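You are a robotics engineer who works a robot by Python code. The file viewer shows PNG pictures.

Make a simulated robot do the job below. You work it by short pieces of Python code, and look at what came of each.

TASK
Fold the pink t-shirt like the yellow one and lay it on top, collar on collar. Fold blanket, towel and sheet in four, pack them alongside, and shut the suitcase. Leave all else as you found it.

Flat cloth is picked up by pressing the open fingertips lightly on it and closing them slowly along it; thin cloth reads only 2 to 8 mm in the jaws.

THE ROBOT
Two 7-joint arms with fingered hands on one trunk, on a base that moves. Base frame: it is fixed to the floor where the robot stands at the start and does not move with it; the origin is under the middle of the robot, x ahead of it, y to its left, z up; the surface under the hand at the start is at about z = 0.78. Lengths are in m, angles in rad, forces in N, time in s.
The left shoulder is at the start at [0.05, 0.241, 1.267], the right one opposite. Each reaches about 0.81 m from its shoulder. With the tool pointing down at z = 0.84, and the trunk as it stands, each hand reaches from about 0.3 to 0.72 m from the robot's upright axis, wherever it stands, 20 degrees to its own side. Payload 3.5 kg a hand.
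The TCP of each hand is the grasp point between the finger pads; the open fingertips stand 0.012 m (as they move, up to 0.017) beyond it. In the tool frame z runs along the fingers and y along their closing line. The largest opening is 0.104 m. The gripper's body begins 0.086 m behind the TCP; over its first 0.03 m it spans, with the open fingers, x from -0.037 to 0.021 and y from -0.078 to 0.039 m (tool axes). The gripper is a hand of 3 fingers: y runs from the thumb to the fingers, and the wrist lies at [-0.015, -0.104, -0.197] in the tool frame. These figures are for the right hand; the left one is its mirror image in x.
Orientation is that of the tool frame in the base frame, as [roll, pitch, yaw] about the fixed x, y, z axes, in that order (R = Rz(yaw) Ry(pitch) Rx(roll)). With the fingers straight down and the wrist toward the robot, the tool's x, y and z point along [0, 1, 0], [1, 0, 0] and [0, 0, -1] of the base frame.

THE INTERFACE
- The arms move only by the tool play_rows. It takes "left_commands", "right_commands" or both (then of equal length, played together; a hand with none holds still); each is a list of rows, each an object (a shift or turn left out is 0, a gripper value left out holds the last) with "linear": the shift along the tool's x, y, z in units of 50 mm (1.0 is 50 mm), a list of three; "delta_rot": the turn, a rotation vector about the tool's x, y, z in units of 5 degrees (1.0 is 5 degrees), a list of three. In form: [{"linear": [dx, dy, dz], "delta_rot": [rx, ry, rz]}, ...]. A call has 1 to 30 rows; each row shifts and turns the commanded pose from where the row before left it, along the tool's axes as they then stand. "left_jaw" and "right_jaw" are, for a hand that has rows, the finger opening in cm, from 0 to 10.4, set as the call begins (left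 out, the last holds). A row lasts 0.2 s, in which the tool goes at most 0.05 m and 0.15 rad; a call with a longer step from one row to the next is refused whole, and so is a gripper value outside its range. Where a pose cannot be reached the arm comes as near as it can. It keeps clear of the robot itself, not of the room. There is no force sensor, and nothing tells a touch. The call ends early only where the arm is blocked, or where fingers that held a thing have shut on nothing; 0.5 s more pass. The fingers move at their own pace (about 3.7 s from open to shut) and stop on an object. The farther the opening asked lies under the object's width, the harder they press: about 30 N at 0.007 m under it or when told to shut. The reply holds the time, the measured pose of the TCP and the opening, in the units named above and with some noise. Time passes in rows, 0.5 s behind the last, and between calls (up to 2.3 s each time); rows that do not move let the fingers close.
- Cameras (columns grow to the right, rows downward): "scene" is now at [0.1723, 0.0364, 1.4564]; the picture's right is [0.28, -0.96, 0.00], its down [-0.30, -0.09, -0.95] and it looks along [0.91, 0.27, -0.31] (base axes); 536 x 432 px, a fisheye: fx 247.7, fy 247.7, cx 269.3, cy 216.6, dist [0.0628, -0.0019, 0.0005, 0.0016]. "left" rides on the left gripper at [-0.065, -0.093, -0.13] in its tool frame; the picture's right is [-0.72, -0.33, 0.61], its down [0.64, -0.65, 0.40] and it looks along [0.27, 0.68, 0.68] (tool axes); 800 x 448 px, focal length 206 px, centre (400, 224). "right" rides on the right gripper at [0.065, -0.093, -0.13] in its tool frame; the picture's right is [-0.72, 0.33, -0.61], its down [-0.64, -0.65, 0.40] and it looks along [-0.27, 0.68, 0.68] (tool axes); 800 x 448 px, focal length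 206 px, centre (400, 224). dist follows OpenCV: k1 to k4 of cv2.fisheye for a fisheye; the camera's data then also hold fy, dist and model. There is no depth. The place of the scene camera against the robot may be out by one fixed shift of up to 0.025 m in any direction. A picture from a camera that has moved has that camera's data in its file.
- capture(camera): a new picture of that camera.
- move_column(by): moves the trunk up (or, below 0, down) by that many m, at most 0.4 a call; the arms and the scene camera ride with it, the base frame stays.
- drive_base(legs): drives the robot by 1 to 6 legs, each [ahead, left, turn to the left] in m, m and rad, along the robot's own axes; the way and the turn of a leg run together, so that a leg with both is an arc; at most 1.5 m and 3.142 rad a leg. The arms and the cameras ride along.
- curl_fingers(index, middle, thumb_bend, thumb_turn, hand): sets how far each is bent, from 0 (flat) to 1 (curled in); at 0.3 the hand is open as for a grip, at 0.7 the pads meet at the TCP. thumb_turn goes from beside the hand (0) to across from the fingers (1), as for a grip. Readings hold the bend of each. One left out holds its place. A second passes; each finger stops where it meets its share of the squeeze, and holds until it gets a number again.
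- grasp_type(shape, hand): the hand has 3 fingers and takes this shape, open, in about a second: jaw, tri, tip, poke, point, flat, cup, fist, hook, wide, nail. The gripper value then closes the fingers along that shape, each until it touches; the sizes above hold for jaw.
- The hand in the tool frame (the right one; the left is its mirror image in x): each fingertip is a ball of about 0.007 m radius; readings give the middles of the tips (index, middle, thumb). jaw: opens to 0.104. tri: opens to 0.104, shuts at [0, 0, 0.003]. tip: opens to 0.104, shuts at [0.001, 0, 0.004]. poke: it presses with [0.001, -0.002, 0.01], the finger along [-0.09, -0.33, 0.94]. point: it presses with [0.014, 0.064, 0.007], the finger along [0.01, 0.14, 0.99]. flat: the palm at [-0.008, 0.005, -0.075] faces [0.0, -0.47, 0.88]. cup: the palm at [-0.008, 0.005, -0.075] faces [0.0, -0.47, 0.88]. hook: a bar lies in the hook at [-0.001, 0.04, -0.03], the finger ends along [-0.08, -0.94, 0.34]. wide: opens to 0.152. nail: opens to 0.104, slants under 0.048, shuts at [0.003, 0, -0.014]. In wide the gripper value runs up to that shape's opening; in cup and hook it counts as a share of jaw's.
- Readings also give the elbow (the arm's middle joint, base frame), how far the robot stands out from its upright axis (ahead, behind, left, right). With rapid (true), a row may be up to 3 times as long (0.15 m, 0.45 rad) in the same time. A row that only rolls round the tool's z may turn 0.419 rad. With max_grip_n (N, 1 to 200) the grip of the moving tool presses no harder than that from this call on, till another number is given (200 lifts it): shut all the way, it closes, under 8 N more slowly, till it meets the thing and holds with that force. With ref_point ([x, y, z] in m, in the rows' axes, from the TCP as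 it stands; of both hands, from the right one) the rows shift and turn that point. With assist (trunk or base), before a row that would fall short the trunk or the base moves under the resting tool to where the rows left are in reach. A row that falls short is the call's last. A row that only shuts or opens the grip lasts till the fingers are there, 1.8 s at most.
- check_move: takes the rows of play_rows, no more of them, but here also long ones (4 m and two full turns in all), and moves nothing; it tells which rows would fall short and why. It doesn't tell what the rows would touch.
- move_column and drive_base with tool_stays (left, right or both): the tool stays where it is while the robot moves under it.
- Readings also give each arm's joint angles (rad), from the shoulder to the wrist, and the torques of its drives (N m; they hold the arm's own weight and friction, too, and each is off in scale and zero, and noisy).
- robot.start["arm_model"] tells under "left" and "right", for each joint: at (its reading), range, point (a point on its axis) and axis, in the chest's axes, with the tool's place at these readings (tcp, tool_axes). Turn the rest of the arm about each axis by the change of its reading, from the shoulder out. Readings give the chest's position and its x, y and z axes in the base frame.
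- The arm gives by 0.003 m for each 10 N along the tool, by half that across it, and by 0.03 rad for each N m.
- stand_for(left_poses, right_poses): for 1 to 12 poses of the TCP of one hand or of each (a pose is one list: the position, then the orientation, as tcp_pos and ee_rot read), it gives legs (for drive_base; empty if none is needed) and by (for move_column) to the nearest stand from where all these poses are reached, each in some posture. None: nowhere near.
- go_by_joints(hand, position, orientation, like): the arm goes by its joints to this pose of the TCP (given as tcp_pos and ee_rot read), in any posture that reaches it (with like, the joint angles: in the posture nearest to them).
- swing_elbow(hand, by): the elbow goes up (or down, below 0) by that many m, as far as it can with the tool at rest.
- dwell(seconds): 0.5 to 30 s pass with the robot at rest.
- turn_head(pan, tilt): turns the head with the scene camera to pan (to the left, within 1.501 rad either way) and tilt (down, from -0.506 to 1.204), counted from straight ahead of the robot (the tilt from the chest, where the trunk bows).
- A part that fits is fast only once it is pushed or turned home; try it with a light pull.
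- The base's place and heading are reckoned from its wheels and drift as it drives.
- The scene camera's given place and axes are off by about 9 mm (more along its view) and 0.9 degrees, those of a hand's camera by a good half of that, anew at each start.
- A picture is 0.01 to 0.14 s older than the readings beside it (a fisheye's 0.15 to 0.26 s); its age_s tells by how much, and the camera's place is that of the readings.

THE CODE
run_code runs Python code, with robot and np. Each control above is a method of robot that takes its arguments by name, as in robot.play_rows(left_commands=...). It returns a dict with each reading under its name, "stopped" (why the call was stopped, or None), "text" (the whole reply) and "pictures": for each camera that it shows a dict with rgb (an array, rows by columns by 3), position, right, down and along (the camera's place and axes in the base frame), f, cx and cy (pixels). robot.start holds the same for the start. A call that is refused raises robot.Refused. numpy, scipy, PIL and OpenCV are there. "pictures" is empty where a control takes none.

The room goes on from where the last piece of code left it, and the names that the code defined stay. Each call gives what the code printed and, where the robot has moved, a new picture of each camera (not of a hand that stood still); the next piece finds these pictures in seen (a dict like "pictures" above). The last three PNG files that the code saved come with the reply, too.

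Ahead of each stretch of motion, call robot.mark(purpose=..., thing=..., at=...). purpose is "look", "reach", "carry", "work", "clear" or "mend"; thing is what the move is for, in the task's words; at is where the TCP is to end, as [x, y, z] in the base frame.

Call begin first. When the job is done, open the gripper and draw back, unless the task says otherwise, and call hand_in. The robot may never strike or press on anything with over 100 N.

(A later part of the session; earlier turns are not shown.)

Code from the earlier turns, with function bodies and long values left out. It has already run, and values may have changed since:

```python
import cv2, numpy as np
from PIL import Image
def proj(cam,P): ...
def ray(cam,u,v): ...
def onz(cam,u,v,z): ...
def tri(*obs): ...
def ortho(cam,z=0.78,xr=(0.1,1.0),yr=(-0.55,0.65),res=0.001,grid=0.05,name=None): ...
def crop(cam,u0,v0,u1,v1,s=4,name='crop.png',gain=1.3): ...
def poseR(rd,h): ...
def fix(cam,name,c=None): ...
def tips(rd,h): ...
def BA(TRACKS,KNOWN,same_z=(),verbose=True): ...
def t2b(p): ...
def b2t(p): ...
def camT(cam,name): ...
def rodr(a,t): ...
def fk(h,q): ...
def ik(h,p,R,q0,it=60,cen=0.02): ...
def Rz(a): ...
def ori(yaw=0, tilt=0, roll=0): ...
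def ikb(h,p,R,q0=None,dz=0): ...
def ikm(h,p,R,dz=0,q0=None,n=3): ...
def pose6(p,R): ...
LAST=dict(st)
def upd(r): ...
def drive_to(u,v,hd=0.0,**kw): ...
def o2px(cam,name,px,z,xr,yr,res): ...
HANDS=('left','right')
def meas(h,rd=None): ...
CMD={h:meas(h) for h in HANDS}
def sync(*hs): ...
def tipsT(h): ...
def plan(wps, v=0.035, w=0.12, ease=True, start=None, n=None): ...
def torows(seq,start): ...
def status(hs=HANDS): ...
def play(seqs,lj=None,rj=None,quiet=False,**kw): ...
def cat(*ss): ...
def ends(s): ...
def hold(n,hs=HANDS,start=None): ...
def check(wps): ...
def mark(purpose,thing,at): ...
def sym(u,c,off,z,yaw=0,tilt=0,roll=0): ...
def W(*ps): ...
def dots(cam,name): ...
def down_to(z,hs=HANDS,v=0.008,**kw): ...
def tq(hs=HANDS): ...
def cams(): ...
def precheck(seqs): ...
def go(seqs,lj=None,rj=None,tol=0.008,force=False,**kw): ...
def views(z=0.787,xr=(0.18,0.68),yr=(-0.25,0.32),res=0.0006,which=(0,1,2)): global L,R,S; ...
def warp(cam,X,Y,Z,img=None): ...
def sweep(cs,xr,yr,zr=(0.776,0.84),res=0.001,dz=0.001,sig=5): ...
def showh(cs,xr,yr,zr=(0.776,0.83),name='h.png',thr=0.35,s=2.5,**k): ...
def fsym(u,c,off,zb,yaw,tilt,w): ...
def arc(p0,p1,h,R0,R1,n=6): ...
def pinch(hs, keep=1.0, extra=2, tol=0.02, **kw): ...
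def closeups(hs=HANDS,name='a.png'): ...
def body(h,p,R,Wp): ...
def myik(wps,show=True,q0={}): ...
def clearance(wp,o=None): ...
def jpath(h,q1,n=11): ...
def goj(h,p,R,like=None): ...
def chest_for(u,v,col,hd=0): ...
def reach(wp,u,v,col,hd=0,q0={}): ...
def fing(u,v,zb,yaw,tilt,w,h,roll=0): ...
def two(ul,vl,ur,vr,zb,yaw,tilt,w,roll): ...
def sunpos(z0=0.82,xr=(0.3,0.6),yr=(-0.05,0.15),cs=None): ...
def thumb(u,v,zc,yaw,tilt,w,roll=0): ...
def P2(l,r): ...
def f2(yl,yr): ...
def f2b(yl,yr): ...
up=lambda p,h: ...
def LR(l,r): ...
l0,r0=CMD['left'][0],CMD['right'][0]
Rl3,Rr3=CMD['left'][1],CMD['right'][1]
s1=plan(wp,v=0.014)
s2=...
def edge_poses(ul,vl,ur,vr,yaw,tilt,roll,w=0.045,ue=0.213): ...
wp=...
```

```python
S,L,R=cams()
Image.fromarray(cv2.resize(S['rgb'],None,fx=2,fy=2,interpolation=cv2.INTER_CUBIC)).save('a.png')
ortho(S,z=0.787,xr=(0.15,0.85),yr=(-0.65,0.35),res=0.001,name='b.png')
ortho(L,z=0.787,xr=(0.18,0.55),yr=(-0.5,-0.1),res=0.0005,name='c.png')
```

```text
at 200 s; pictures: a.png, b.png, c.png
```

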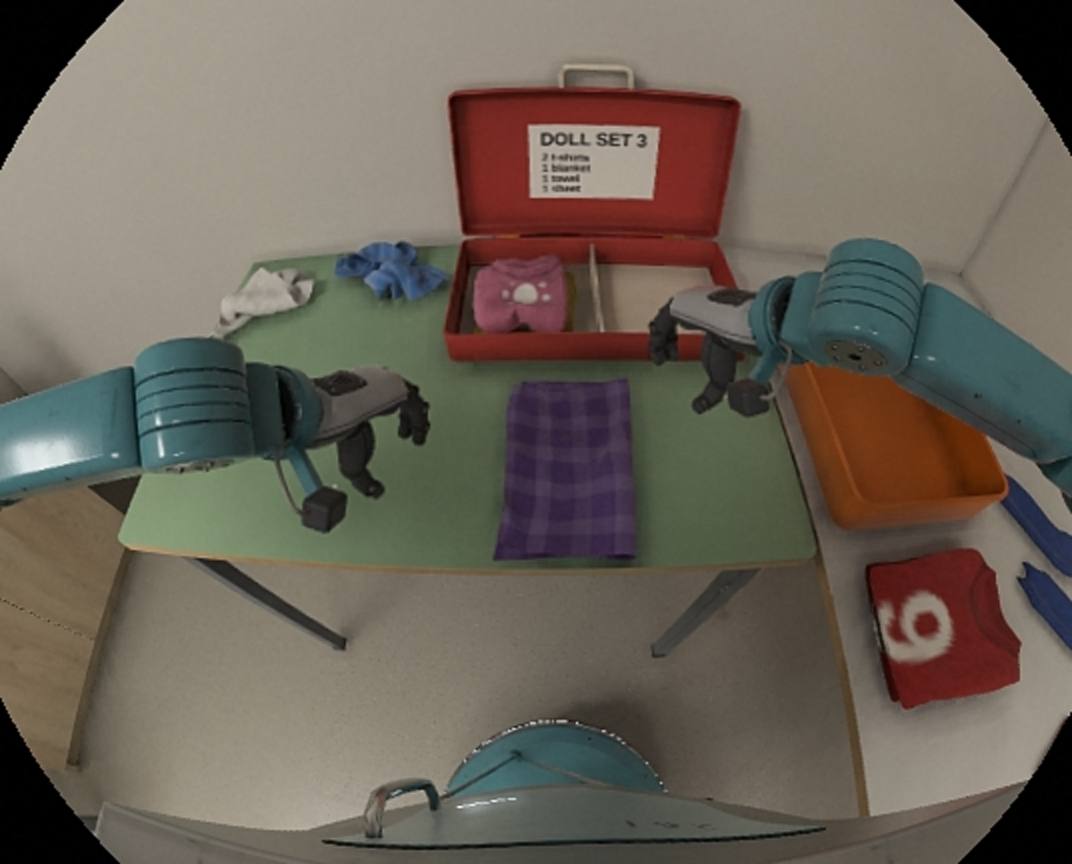

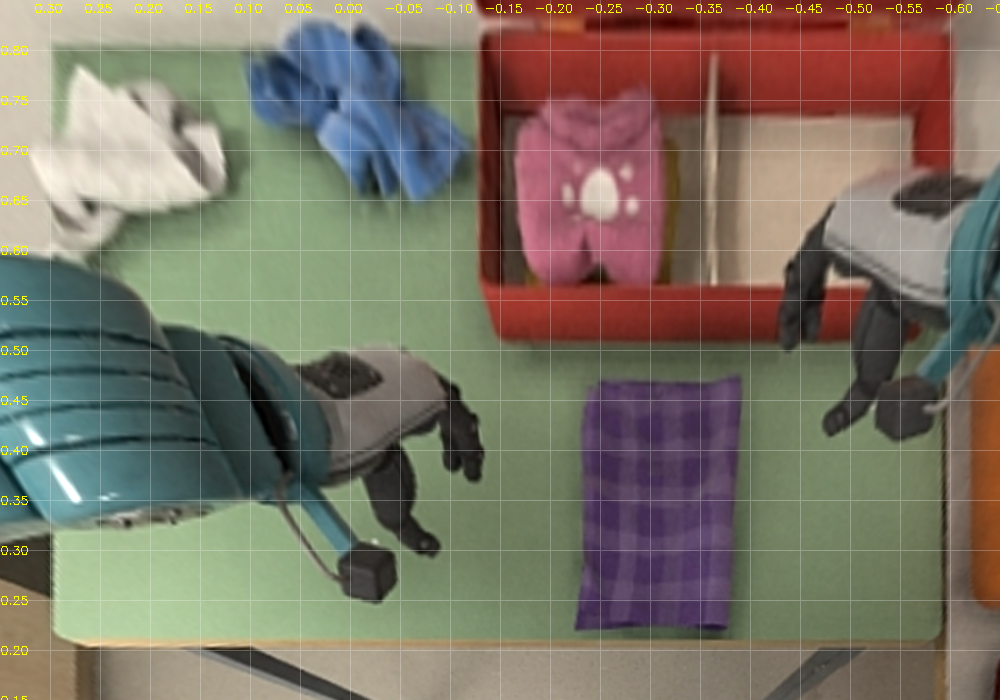

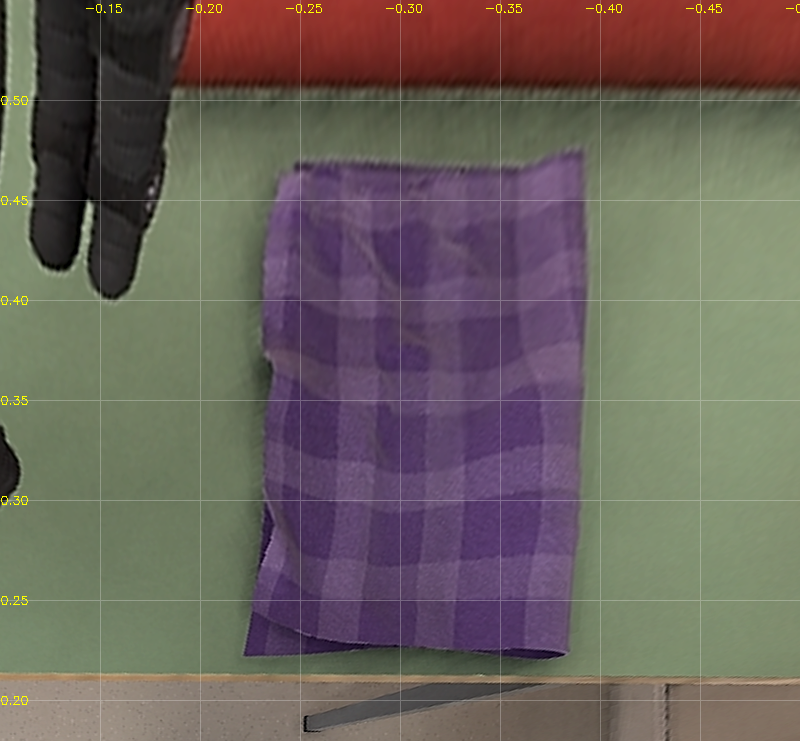

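```python
def tp(P,w,h):
    p,R_=P; s=1 if h=='right' else -1
    return [ (p+R_@np.array(o)).round(4) for o in ([s*0.006,w/2+0.007,0.0035],[-s*0.011,w/2+0.007,0.004],[0,-(w/2+0.008),0.003])]
for w in (0.045,0.052):
    A=edge_poses(0.26,-0.251,0.257,-0.357,22,20,3,w)
    for k,ww in ((1,w),(2,w),(3,0)):
        for h in HANDS: print(w,k,h,tp(A[k][h],ww,h))
clearance(W(*A))
```

```text
0.045 1 left [array([ 0.2563, -0.2591,  0.7886]), array([ 0.2631, -0.2436,  0.7873]), array([ 0.2062, -0.2324,  0.7683])]
0.045 1 right [array([ 0.2533, -0.3489,  0.7886]), array([ 0.2601, -0.3644,  0.7873]), array([ 0.2032, -0.3756,  0.7683])]
0.045 2 left [array([ 0.2358, -0.2591,  0.7886]), array([ 0.2426, -0.2436,  0.7873]), array([ 0.1857, -0.2324,  0.7683])]
0.045 2 right [array([ 0.2328, -0.3489,  0.7886]), array([ 0.2396, -0.3644,  0.7873]), array([ 0.1827, -0.3756,  0.7683])]
0.045 3 left [array([ 0.2108, -0.2571,  0.7893]), array([ 0.2176, -0.2416,  0.788 ]), array([ 0.1999, -0.2463,  0.7843])]
0.045 3 right [array([ 0.2078, -0.3509,  0.7893]), array([ 0.2146, -0.3664,  0.788 ]), array([ 0.1969, -0.3617,  0.7843])]
0.052 1 left [array([ 0.2563, -0.2591,  0.7886]), array([ 0.2631, -0.2436,  0.7873]), array([ 0.2001, -0.23  ,  0.7659])]
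0.052 1 right [array([ 0.2533, -0.3489,  0.7886]), array([ 0.2601, -0.3644,  0.7873]), array([ 0.1971, -0.378 ,  0.7659])]
0.052 2 left [array([ 0.2358, -0.2591,  0.7886]), array([ 0.2426, -0.2436,  0.7873]), array([ 0.1796, -0.23  ,  0.7659])]
0.052 2 right [array([ 0.2328, -0.3489,  0.7886]), array([ 0.2396, -0.3644,  0.7873]), array([ 0.1766, -0.378 ,  0.7659])]
0.052 3 left [array([ 0.2108, -0.2571,  0.7893]), array([ 0.2176, -0.2416,  0.788 ]), array([ 0.1999, -0.2463,  0.7843])]
0.052 3 right [array([ 0.2078, -0.3509,  0.7893]), array([ 0.2146, -0.3664,  0.788 ]), array([ 0.1969, -0.3617,  0.7843])]
clear [0.071 0.071 0.071 0.057] 44 44 44 44 | ik err 0.0 | margin [0.13 0.24 0.2  0.17]
at 200 s; pictures: none, as the robot has not moved
```

```python
A1,A2,A3,A4=edge_poses(0.26,-0.251,0.257,-0.357,22,20,3,0.05)
mark('reach','blanket',A2['left'][0])
s1=plan(W(A1,A2),v=0.03)
go(s1,tol=0.012)
closeups()
```

```text
t 202.2 rows 10
  left p [ 0.2296 -0.2423  0.7817] err mm [-0.1 -0.5  1.1] rot err deg [-0.3 -0.4 -0.1] w 0.05 tips z [0.7896 0.7899 0.7672] bend [0.51, 0.5, 0.51, 1.0]
  right p [ 0.2267 -0.3664  0.7815] err mm [-0.  -0.1  0.9] rot err deg [ 0.1 -0.4 -0.2] w 0.05 tips z [0.7892 0.788  0.7674] bend [0.51, 0.51, 0.52, 1.0]
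at 202 s; pictures: scene, right, left, a.png
```

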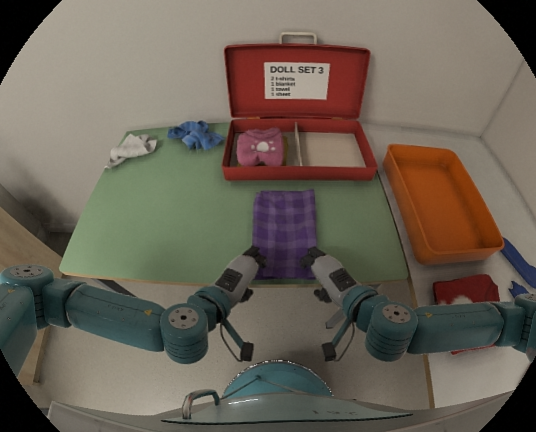

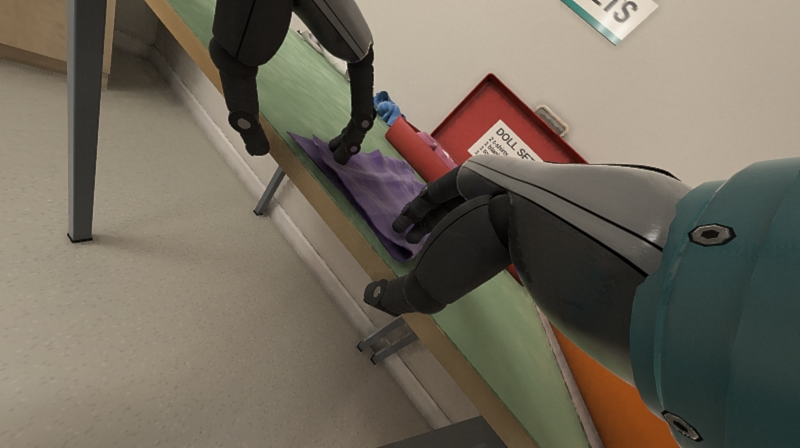

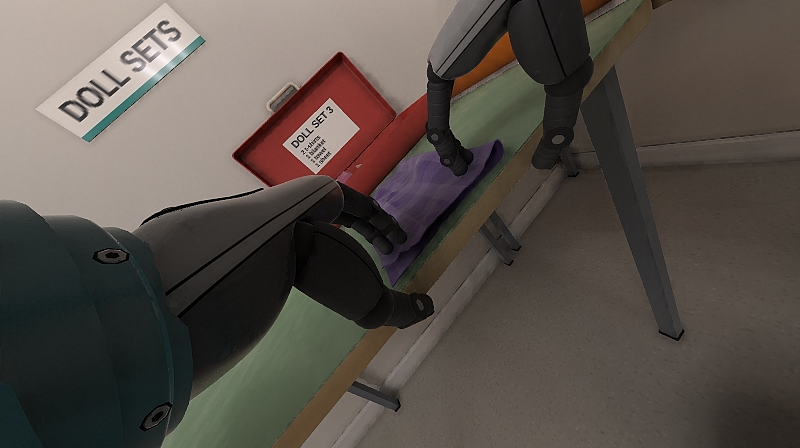

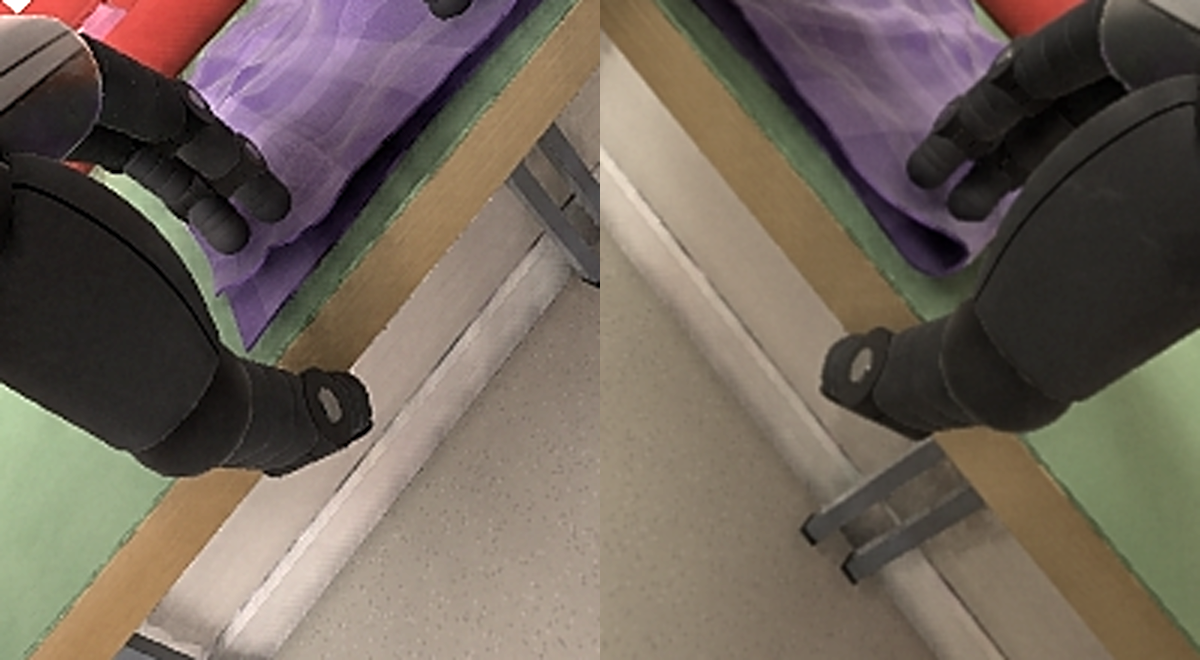

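```python
mark('work','blanket',A4['left'][0])
go(plan(W(A3),v=0.008),tol=0.012)
closeups()
```

```text
t 203.7 rows 5
  left p [ 0.2097 -0.2427  0.7827] err mm [ 0.5 -1.   2.1] rot err deg [-0.3 -0.5 -0.2] w 0.0497 tips z [0.7906 0.7894 0.7681] bend [0.51, 0.51, 0.51, 1.0]
  right p [ 0.2061 -0.3664  0.7818] err mm [-0.1 -0.1  1.2] rot err deg [ 0.2 -0.5 -0.2] w 0.0504 tips z [0.7896 0.7884 0.7677] bend [0.51, 0.51, 0.5, 1.0]
at 204 s; pictures: scene, right, left, a.png
```

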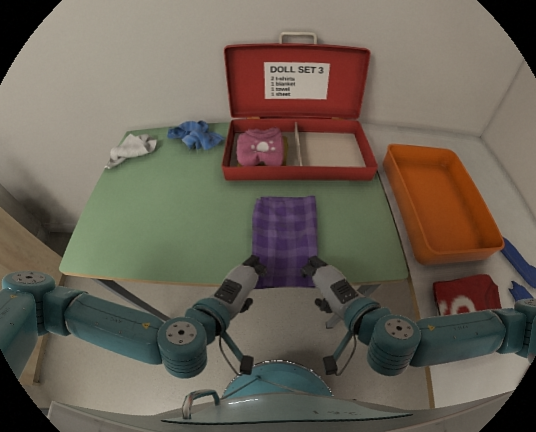

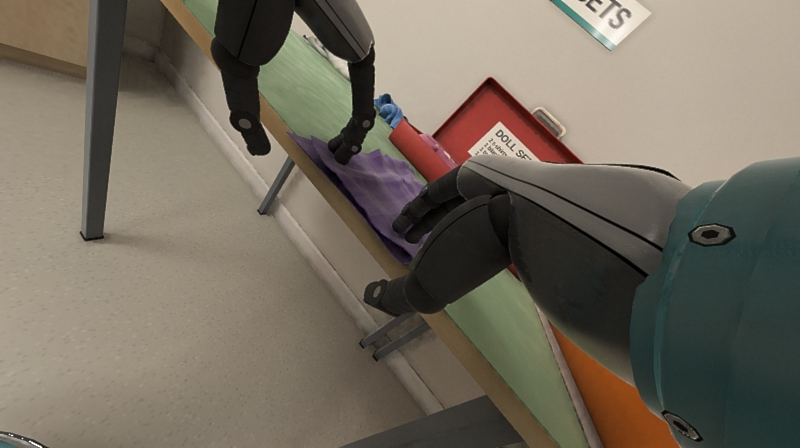

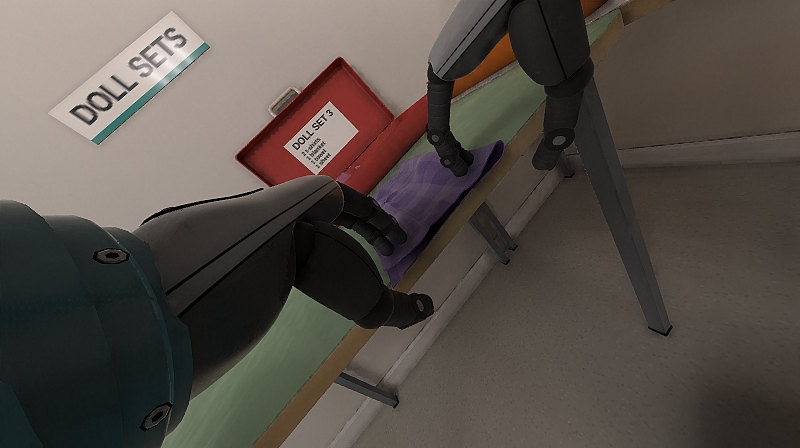

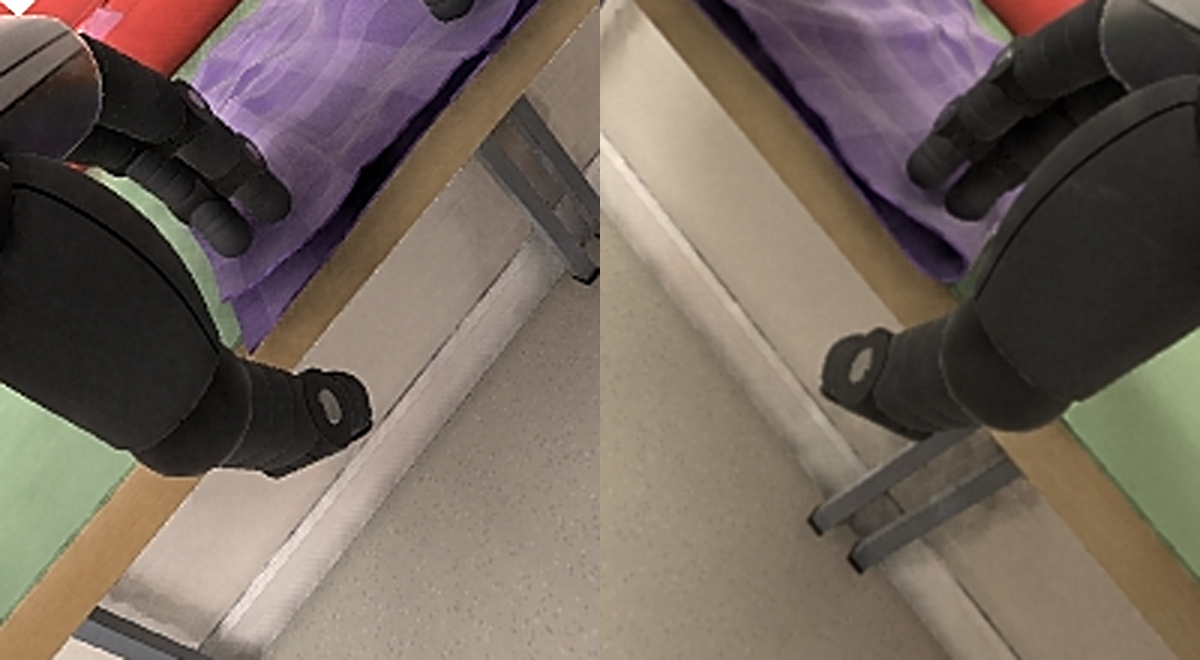

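```python
for tl in (20,25,30):
    B=[two(0.232,-0.251,0.229,-0.357,0.7805,22,tl,0.04,3), two(0.2145,-0.249,0.2135,-0.359,0.7812,22,tl,0.0,3)]
    print(tl); clearance(W(*B)); print(precheck(plan(W(*B)))[0])
    for h in HANDS: print(tp(B[0][h],0.04,h), tp(B[1][h],0,h))
views(z=0.784,xr=(0.15,0.5),yr=(-0.45,-0.15),res=0.0005,which=(0,))
```

```text
20
clear [0.067 0.057] 44 44 | ik err 0.0 | margin [0.19 0.17]
True
[array([ 0.2283, -0.2591,  0.7886]), array([ 0.2351, -0.2436,  0.7873]), array([ 0.1826, -0.2342,  0.77  ])] [array([ 0.2108, -0.2571,  0.7893]), array([ 0.2176, -0.2416,  0.788 ]), array([ 0.1999, -0.2463,  0.7843])]
[array([ 0.2253, -0.3489,  0.7886]), array([ 0.2321, -0.3644,  0.7873]), array([ 0.1796, -0.3738,  0.77  ])] [array([ 0.2098, -0.3509,  0.7893]), array([ 0.2166, -0.3664,  0.788 ]), array([ 0.1989, -0.3617,  0.7843])]
25
clear [0.067 0.057] 44 44 | ik err 0.0 | margin [0.22 0.2 ]
True
[array([ 0.2282, -0.2591,  0.7886]), array([ 0.2351, -0.2436,  0.7873]), array([ 0.1842, -0.2348,  0.7655])] [array([ 0.2107, -0.2571,  0.7893]), array([ 0.2176, -0.2416,  0.788 ]), array([ 0.2003, -0.2464,  0.7831])]
[array([ 0.2252, -0.3489,  0.7886]), array([ 0.2321, -0.3644,  0.7873]), array([ 0.1812, -0.3732,  0.7655])] [array([ 0.2097, -0.3509,  0.7893]), array([ 0.2166, -0.3664,  0.788 ]), array([ 0.1993, -0.3616,  0.7831])]
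30
clear [0.067 0.058] 44 44 | ik err 0.0 | margin [0.26 0.23]
True
[array([ 0.2281, -0.2591,  0.7885]), array([ 0.2351, -0.2436,  0.7873]), array([ 0.1861, -0.2356,  0.7612])] [array([ 0.2106, -0.2571,  0.7892]), array([ 0.2176, -0.2416,  0.788 ]), array([ 0.2007, -0.2466,  0.7819])]
[array([ 0.2251, -0.3489,  0.7885]), array([ 0.2321, -0.3644,  0.7873]), array([ 0.1831, -0.3724,  0.7612])] [array([ 0.2096, -0.3509,  0.7892]), array([ 0.2166, -0.3664,  0.788 ]), array([ 0.1997, -0.3614,  0.7819])]
at 204 s; pictures: scene, a.png
```

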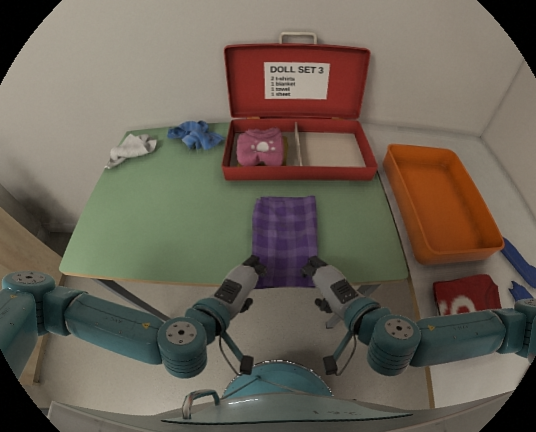

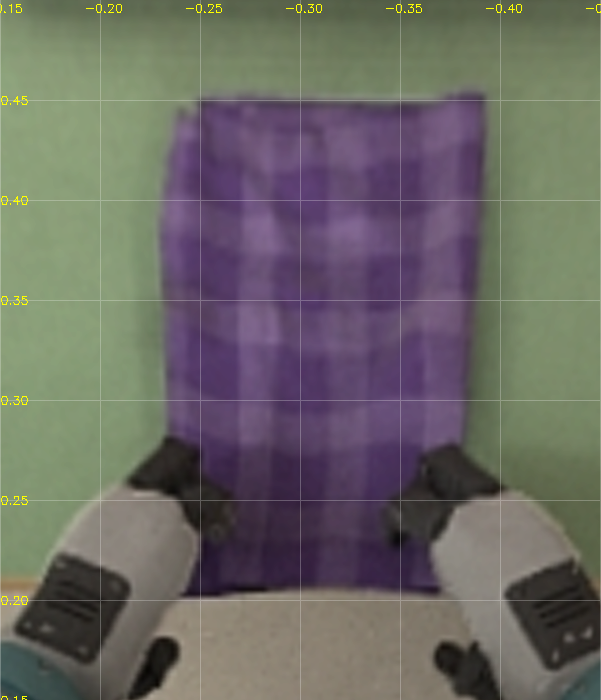

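```python
seq={h:[] for h in HANDS}
for i in range(1,10):
    f=i/9; w=0.05*(1-f); tl=20+10*min(1,i/3)
    P=two(0.2395+(0.2135-0.2395)*f,-0.251+0.002*f,0.2365+(0.2125-0.2365)*f,-0.357-0.002*f,0.7806+0.0006*f,22,tl,w,3)
    for h in HANDS: seq[h].append(P[h])
seq=cat(seq,hold(3,start=ends(seq)))
r=go(seq,lj=0,rj=0,tol=0.02,max_grip_n=15)
for h in HANDS: print(h, {k:v for k,v in LAST.items() if k.startswith(h) and 'tip' in k})
closeups()
```

```text
t 206.9 rows 12
  left p [ 0.2042 -0.2492  0.7893] err mm [-0.7 -0.7  0.8] rot err deg [-0.1 -0.2  0.2] w 0.0076 tips z [0.7899 0.7998 0.7839] bend [0.66, 0.55, 0.72, 1.0]
  right p [ 0.2027 -0.359   0.7894] err mm [-1.1  0.5  0.9] rot err deg [ 0.2 -0.1 -0.1] w 0.0 tips z [0.7883 0.7899 0.7826] bend [0.69, 0.7, 0.7, 1.0]
left {'left_fingertips': [[-0.0072, 0.0084, 0.0046], [0.0108, 0.0268, 0.0029], [0.0007, -0.0051, 0.0033]]}
right {'right_fingertips': [[0.0033, 0.0054, 0.0046], [-0.0113, 0.0079, 0.0034], [-0.0018, -0.0088, 0.0026]]}
at 207 s; pictures: scene, right, left, a.png
```

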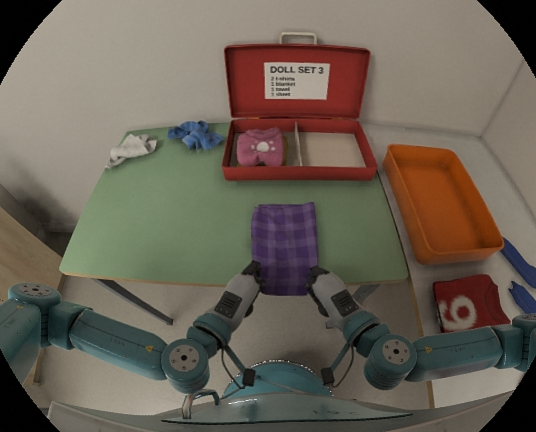

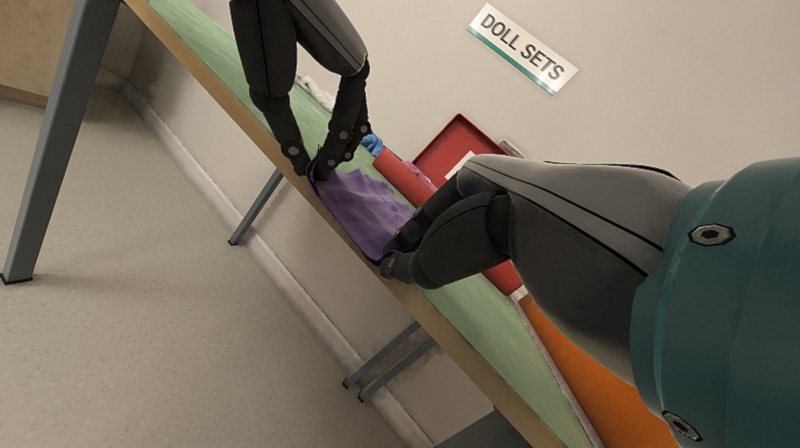

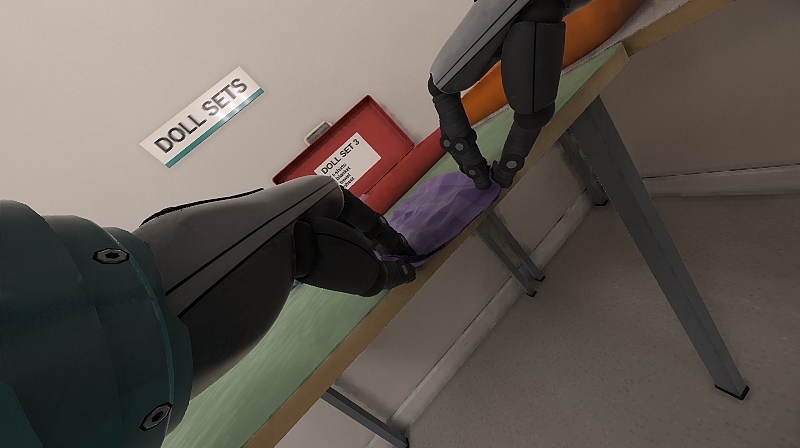

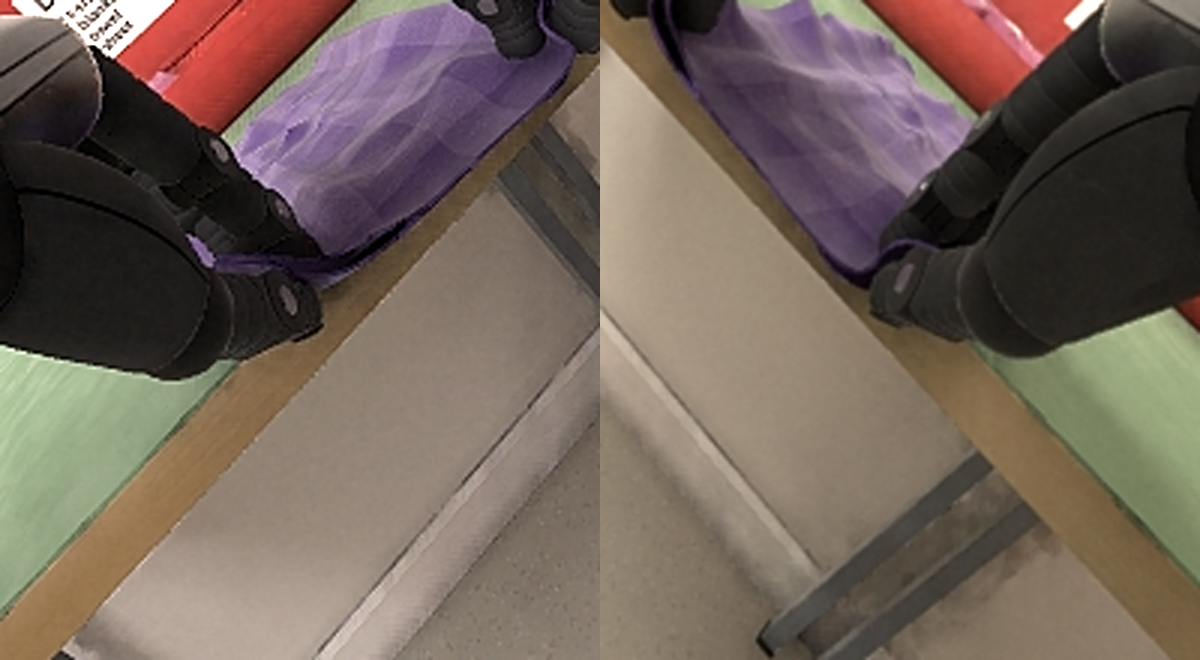

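```python
views(z=0.784,xr=(0.15,0.52),yr=(-0.45,-0.15),res=0.0005,which=(0,))
for h in HANDS: print(h,tipsT(h).round(4))
```

```text
left [[ 0.2101 -0.2596  0.7899]
 [ 0.2312 -0.2486  0.7998]
 [ 0.2018 -0.2477  0.7839]]
right [[ 0.2078 -0.3531  0.7883]
 [ 0.2151 -0.366   0.7899]
 [ 0.1975 -0.3628  0.7826]]
at 207 s; pictures: a.png
```

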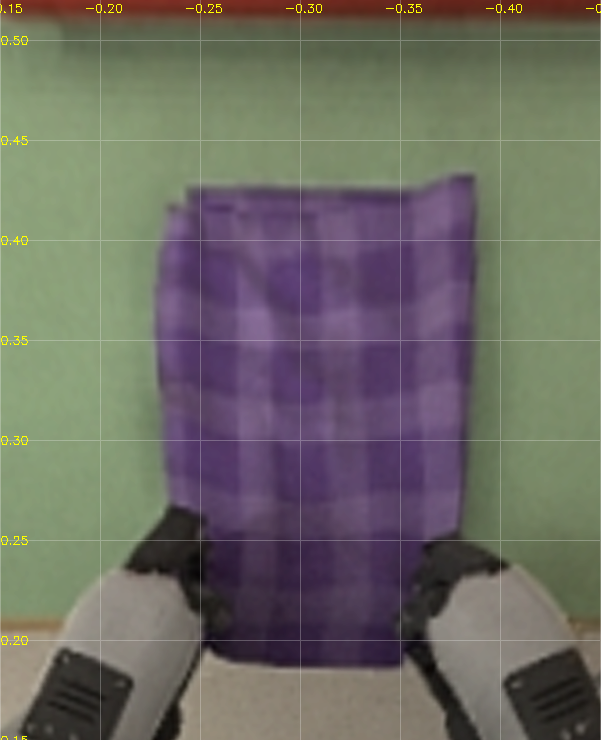

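```python
def pp(u,z,tl,vl,vr,yaw=22,roll=3): return LR(([u,vl,z],ori(-yaw,tl,-roll)),([u,vr,z],ori(yaw,tl,roll)))
F=[pp(0.222,0.822,26,-0.2485,-0.3595),pp(0.262,0.862,18,-0.2485,-0.361),pp(0.302,0.884,10,-0.249,-0.362),pp(0.348,0.850,5,-0.250,-0.364),pp(0.394,0.806,3,-0.251,-0.366)]
clearance(W(*F))
mark('work','blanket',F[-1]['left'][0])
s=plan(W(*F),v=0.022)
n=len(s['left']); k=n//2
go({h:s[h][:k] for h in HANDS},tol=0.012)
print(LAST['left_fingertips'],LAST['right_fingertips'])
rest={h:s[h][k:] for h in HANDS}
closeups()
```

```text
clear [0.058 0.058 0.051 0.044 0.042] 44 44 55 55 55 | ik err 0.0 | margin [0.13 0.11 0.24 0.5  0.79]
t 209.3 rows 7
  left p [ 0.2841 -0.2502  0.8793] err mm [-0.5 -1.5  1.3] rot err deg [-0.3 -0.  -0.1] w 0.0043 tips z [0.8761 0.8803 0.8769] bend [0.65, 0.59, 0.7, 1.0]
  right p [ 0.2834 -0.3612  0.8791] err mm [-1.2  0.3  1.1] rot err deg [ 0.2 -0.1  0.2] w 0.0 tips z [0.8761 0.8767 0.8744] bend [0.69, 0.7, 0.7, 1.0]
[[-0.0059, 0.0081, 0.0056], [0.0109, 0.022, 0.0037], [0.002, -0.0023, 0.0018]] [[0.0033, 0.0054, 0.0046], [-0.0116, 0.007, 0.0035], [-0.0018, -0.0088, 0.0026]]
at 209 s; pictures: scene, right, left, a.png
```

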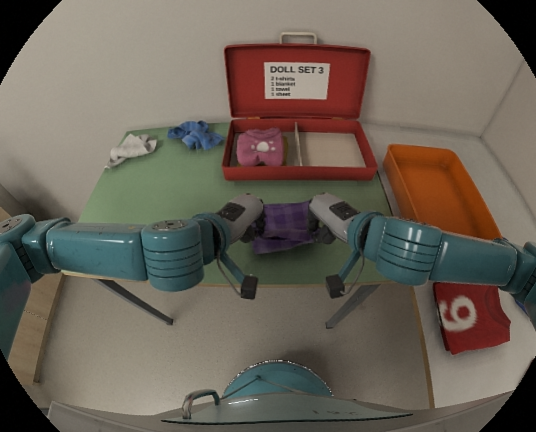

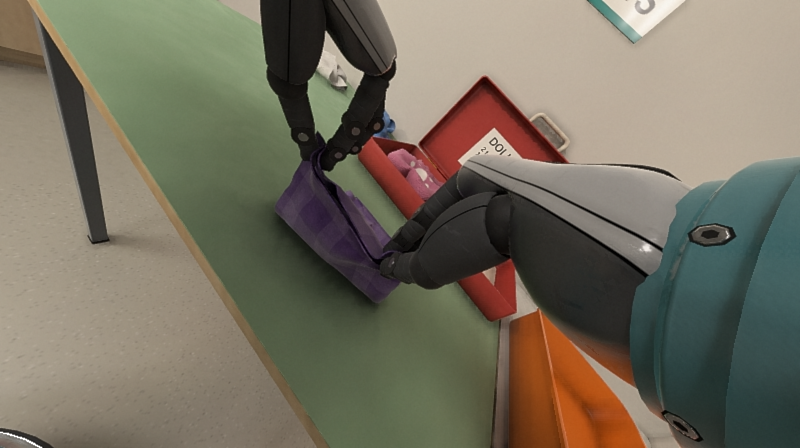

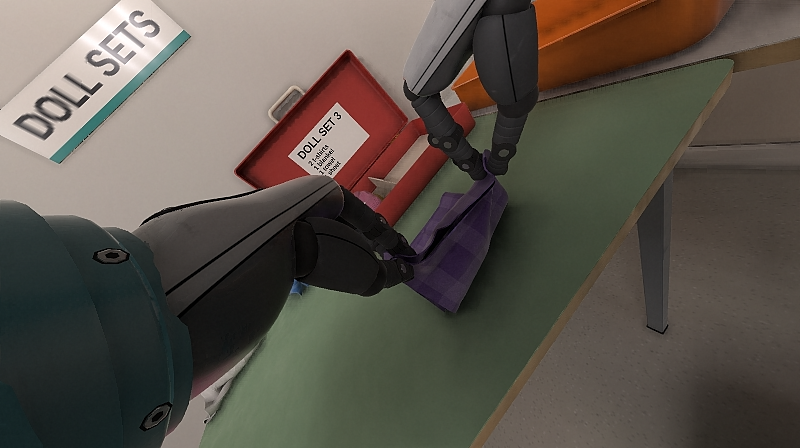

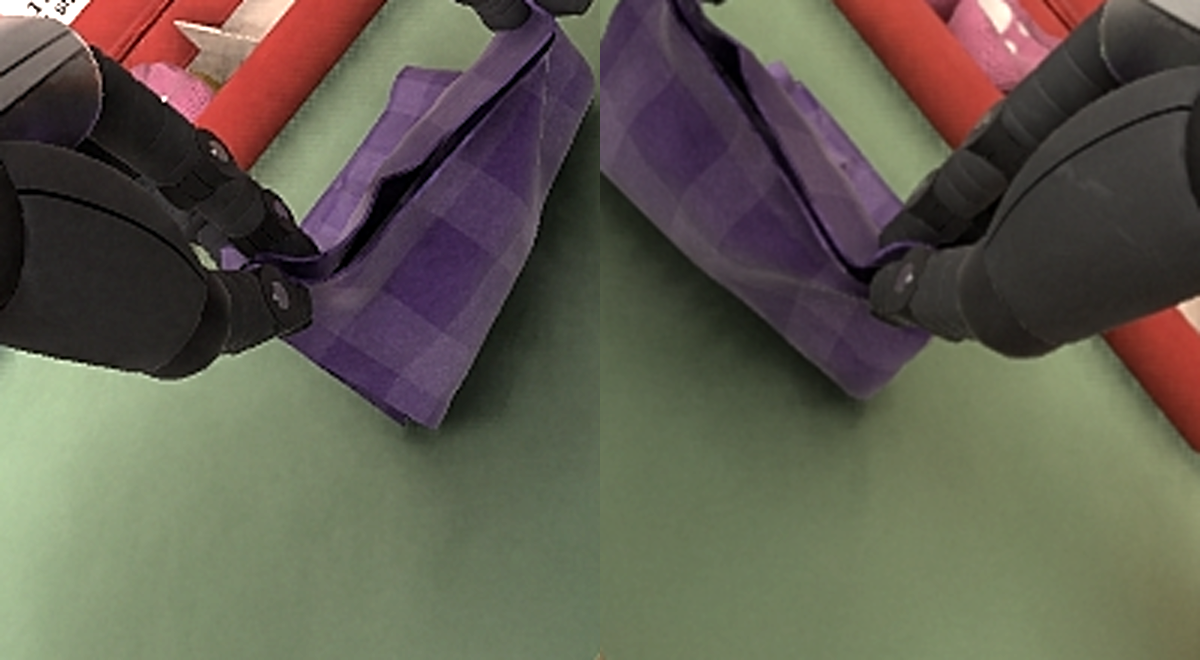

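```python
go(rest,tol=0.012)
print(LAST['left_fingertips'],LAST['right_fingertips'])
views(z=0.79,xr=(0.2,0.52),yr=(-0.47,-0.15),res=0.0005)
```

```text
t 211.5 rows 8
  left p [ 0.393  -0.2537  0.8085] err mm [-1.  -2.7  2.5] rot err deg [-0.4 -0.  -0.3] w 0.0043 tips z [0.8037 0.8054 0.8065] bend [0.65, 0.59, 0.7, 1.0]
  right p [ 0.3932 -0.3641  0.8083] err mm [-0.8  1.9  2.3] rot err deg [ 0.3 -0.1  0.1] w 0.0 tips z [0.8042 0.8045 0.8051] bend [0.69, 0.7, 0.7, 1.0]
[[-0.0059, 0.0081, 0.0056], [0.0109, 0.022, 0.0037], [0.002, -0.0023, 0.0018]] [[0.0033, 0.0054, 0.0046], [-0.0116, 0.007, 0.0035], [-0.0018, -0.0088, 0.0026]]
at 212 s; pictures: scene, right, left, a.png, b.png, c.png
```

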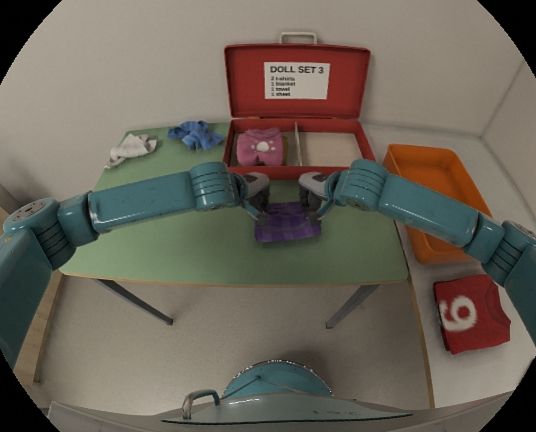

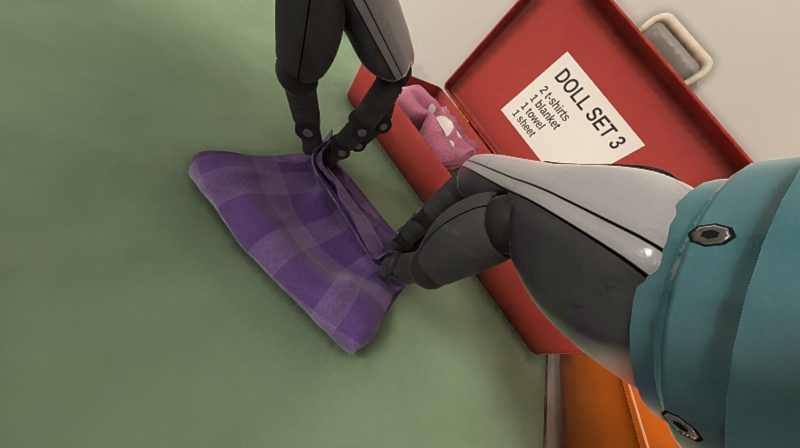

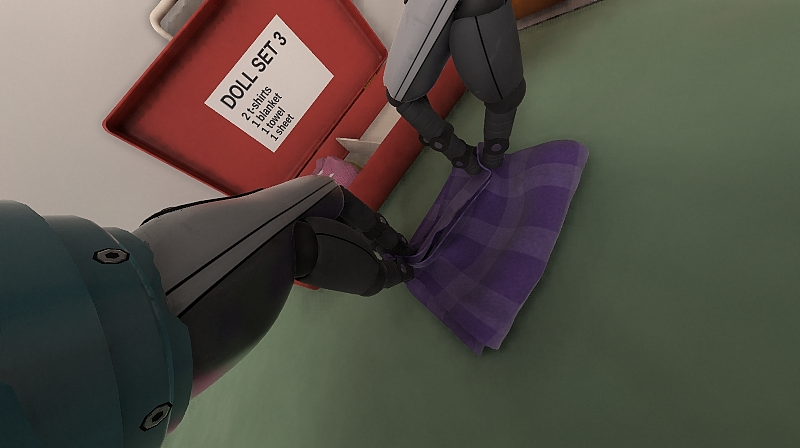

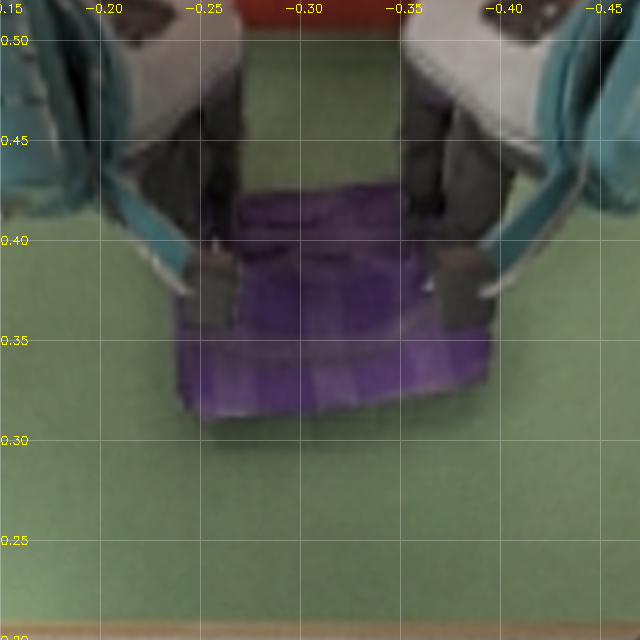

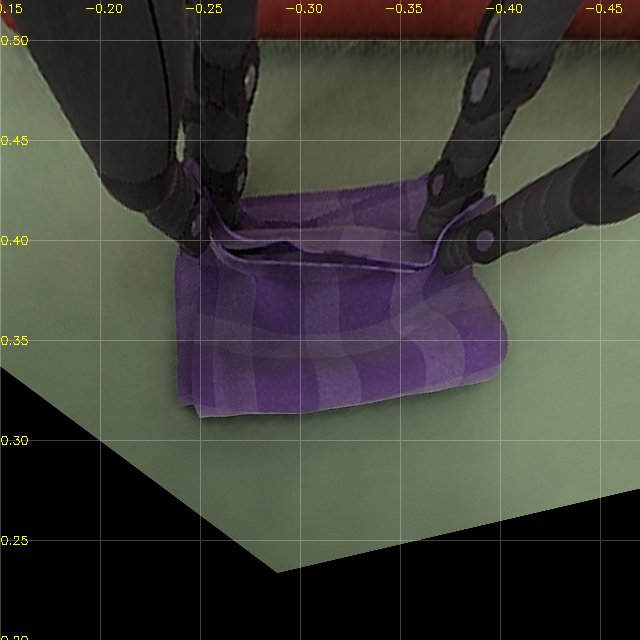

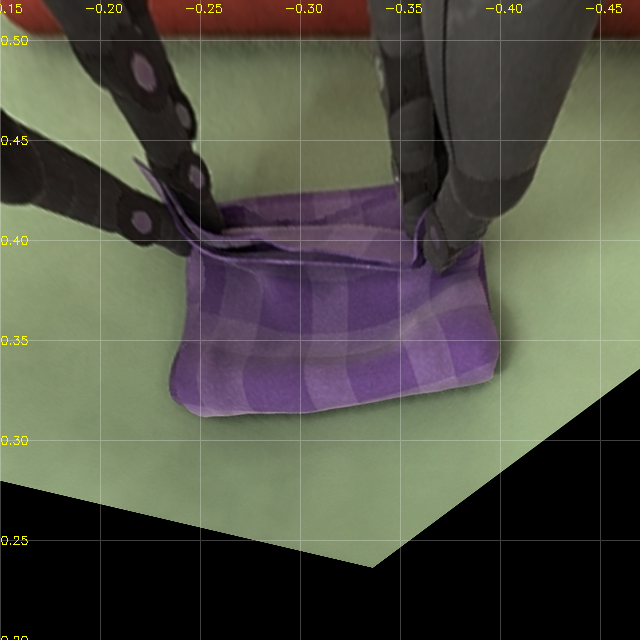

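```python
for h in HANDS: print(h,tipsT(h).round(4))
def th2(ul,vl,ur,vr,zb,yaw,tilt,w,roll=3): return LR(thumb(ul,vl,zb+0.007,-yaw,tilt,w,-roll),thumb(ur,vr,zb+0.007,yaw,tilt,w,roll))
seq={h:[] for h in HANDS}
for i in range(1,10):
    f=i/9; w=min(0.04,0.0056*i); g=max(0,(i-3)/6)
    P=th2(0.390+0.036*g,-0.250,0.386+0.044*g,-0.369,0.797-0.008*min(1,i/4),22,3+9*min(1,i/6),w)
    for h in HANDS: seq[h].append(P[h])
up=th2(0.43,-0.245,0.434,-0.374,0.84,22,14,0.04)
s2=plan(W(up),start=ends(seq),v=0.025)
print([tp(seq[h][-1],0.04,h) for h in HANDS])
mark('clear','blanket',up['left'][0])
go(cat(seq,s2),lj=4,rj=4,tol=0.012)
views(z=0.79,xr=(0.2,0.52),yr=(-0.47,-0.15),res=0.0005,which=(1,2))
```

```text
left [[ 0.3984 -0.2626  0.8037]
 [ 0.4176 -0.2522  0.8054]
 [ 0.3917 -0.2511  0.8065]]
right [[ 0.3971 -0.3587  0.8042]
 [ 0.4041 -0.3719  0.8045]
 [ 0.3858 -0.3689  0.8051]]
[[array([ 0.4741, -0.2759,  0.8074]), array([ 0.4807, -0.2603,  0.806 ]), array([ 0.4265, -0.2502,  0.7961])], [array([ 0.4781, -0.3431,  0.8074]), array([ 0.4847, -0.3587,  0.806 ]), array([ 0.4305, -0.3688,  0.7961])]]
t 214.9 rows 14
  left p [ 0.4542 -0.2554  0.8568] err mm [-0.8 -0.4 -0. ] rot err deg [0.1 0.2 0.1] w 0.0403 tips z [0.8599 0.8592 0.8471] bend [0.55, 0.55, 0.55, 1.0]
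  right p [ 0.4584 -0.3648  0.8564] err mm [-0.6 -0.8 -0.4] rot err deg [0.  0.2 0.1] w 0.0396 tips z [0.8596 0.8591 0.8463] bend [0.54, 0.55, 0.55, 1.0]
at 215 s; pictures: scene, right, left, b.png, c.png
```

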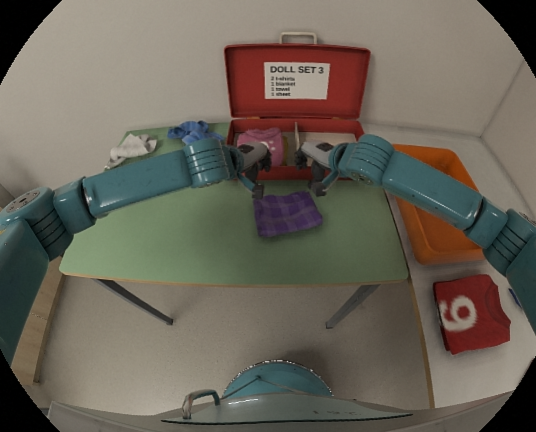

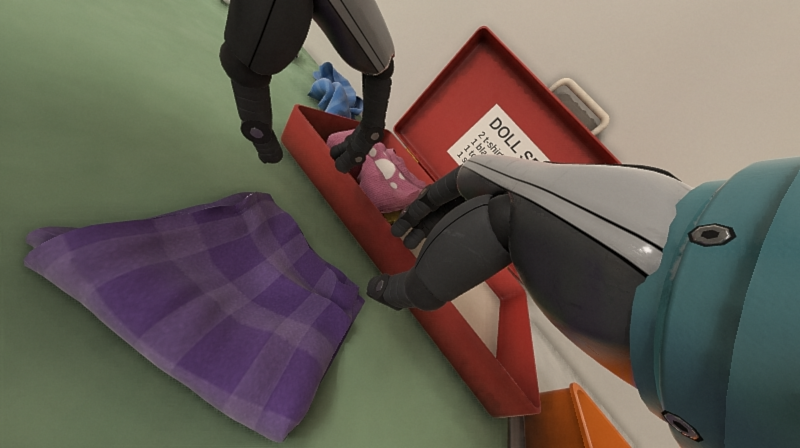

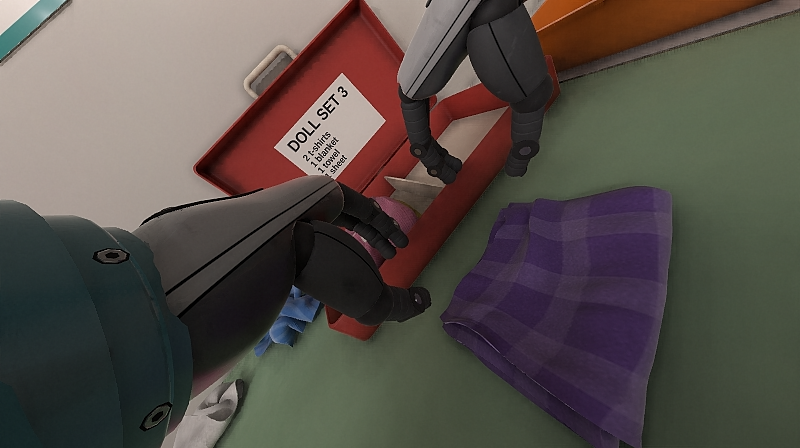

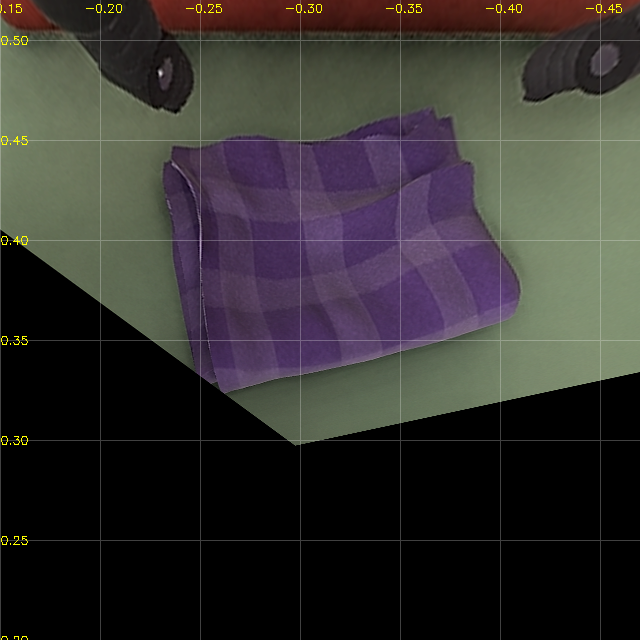

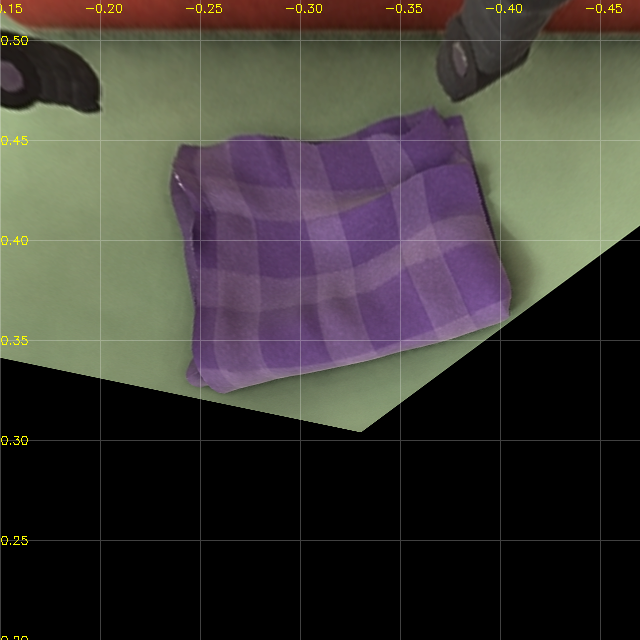

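```python
H1=two(0.372,-0.267,0.396,-0.370,0.825,22,0,0.05,3)
H2=two(0.367,-0.267,0.392,-0.370,0.7825,22,-3,0.05,3)
D1=two(0.305,-0.262,0.315,-0.367,0.7825,22,-3,0.05,3)
D2=two(0.262,-0.259,0.262,-0.365,0.7825,22,-2,0.05,3)
D3=two(0.240,-0.259,0.240,-0.365,0.7822,22,26,0.05,3)
clearance(W(H1,H2,D1,D2,D3))
mark('reach','blanket',H2['left'][0])
go(plan(W(H1,H2),v=0.028),lj=5,rj=5,tol=0.012)
views(z=0.79,xr=(0.2,0.52),yr=(-0.47,-0.15),res=0.0005,which=(1,2))
```

```text
clear [0.047 0.042 0.041 0.043 0.07 ] 55 55 55 55 44 | ik err 0.0 | margin [0.6  0.69 0.43 0.25 0.23]
t 217.0 rows 8
  left p [ 0.3359 -0.2579  0.7967] err mm [-0.6 -0.2  1.2] rot err deg [-0.2 -0.2  0.2] w 0.0482 tips z [0.7911 0.7915 0.794 ] bend [0.51, 0.51, 0.54, 1.0]
  right p [ 0.3608 -0.3799  0.796 ] err mm [-0.8 -0.6  0.5] rot err deg [-0.1 -0.3  0.2] w 0.049 tips z [0.7905 0.7901 0.7951] bend [0.51, 0.51, 0.52, 1.0]
at 217 s; pictures: scene, right, left, b.png, c.png
```

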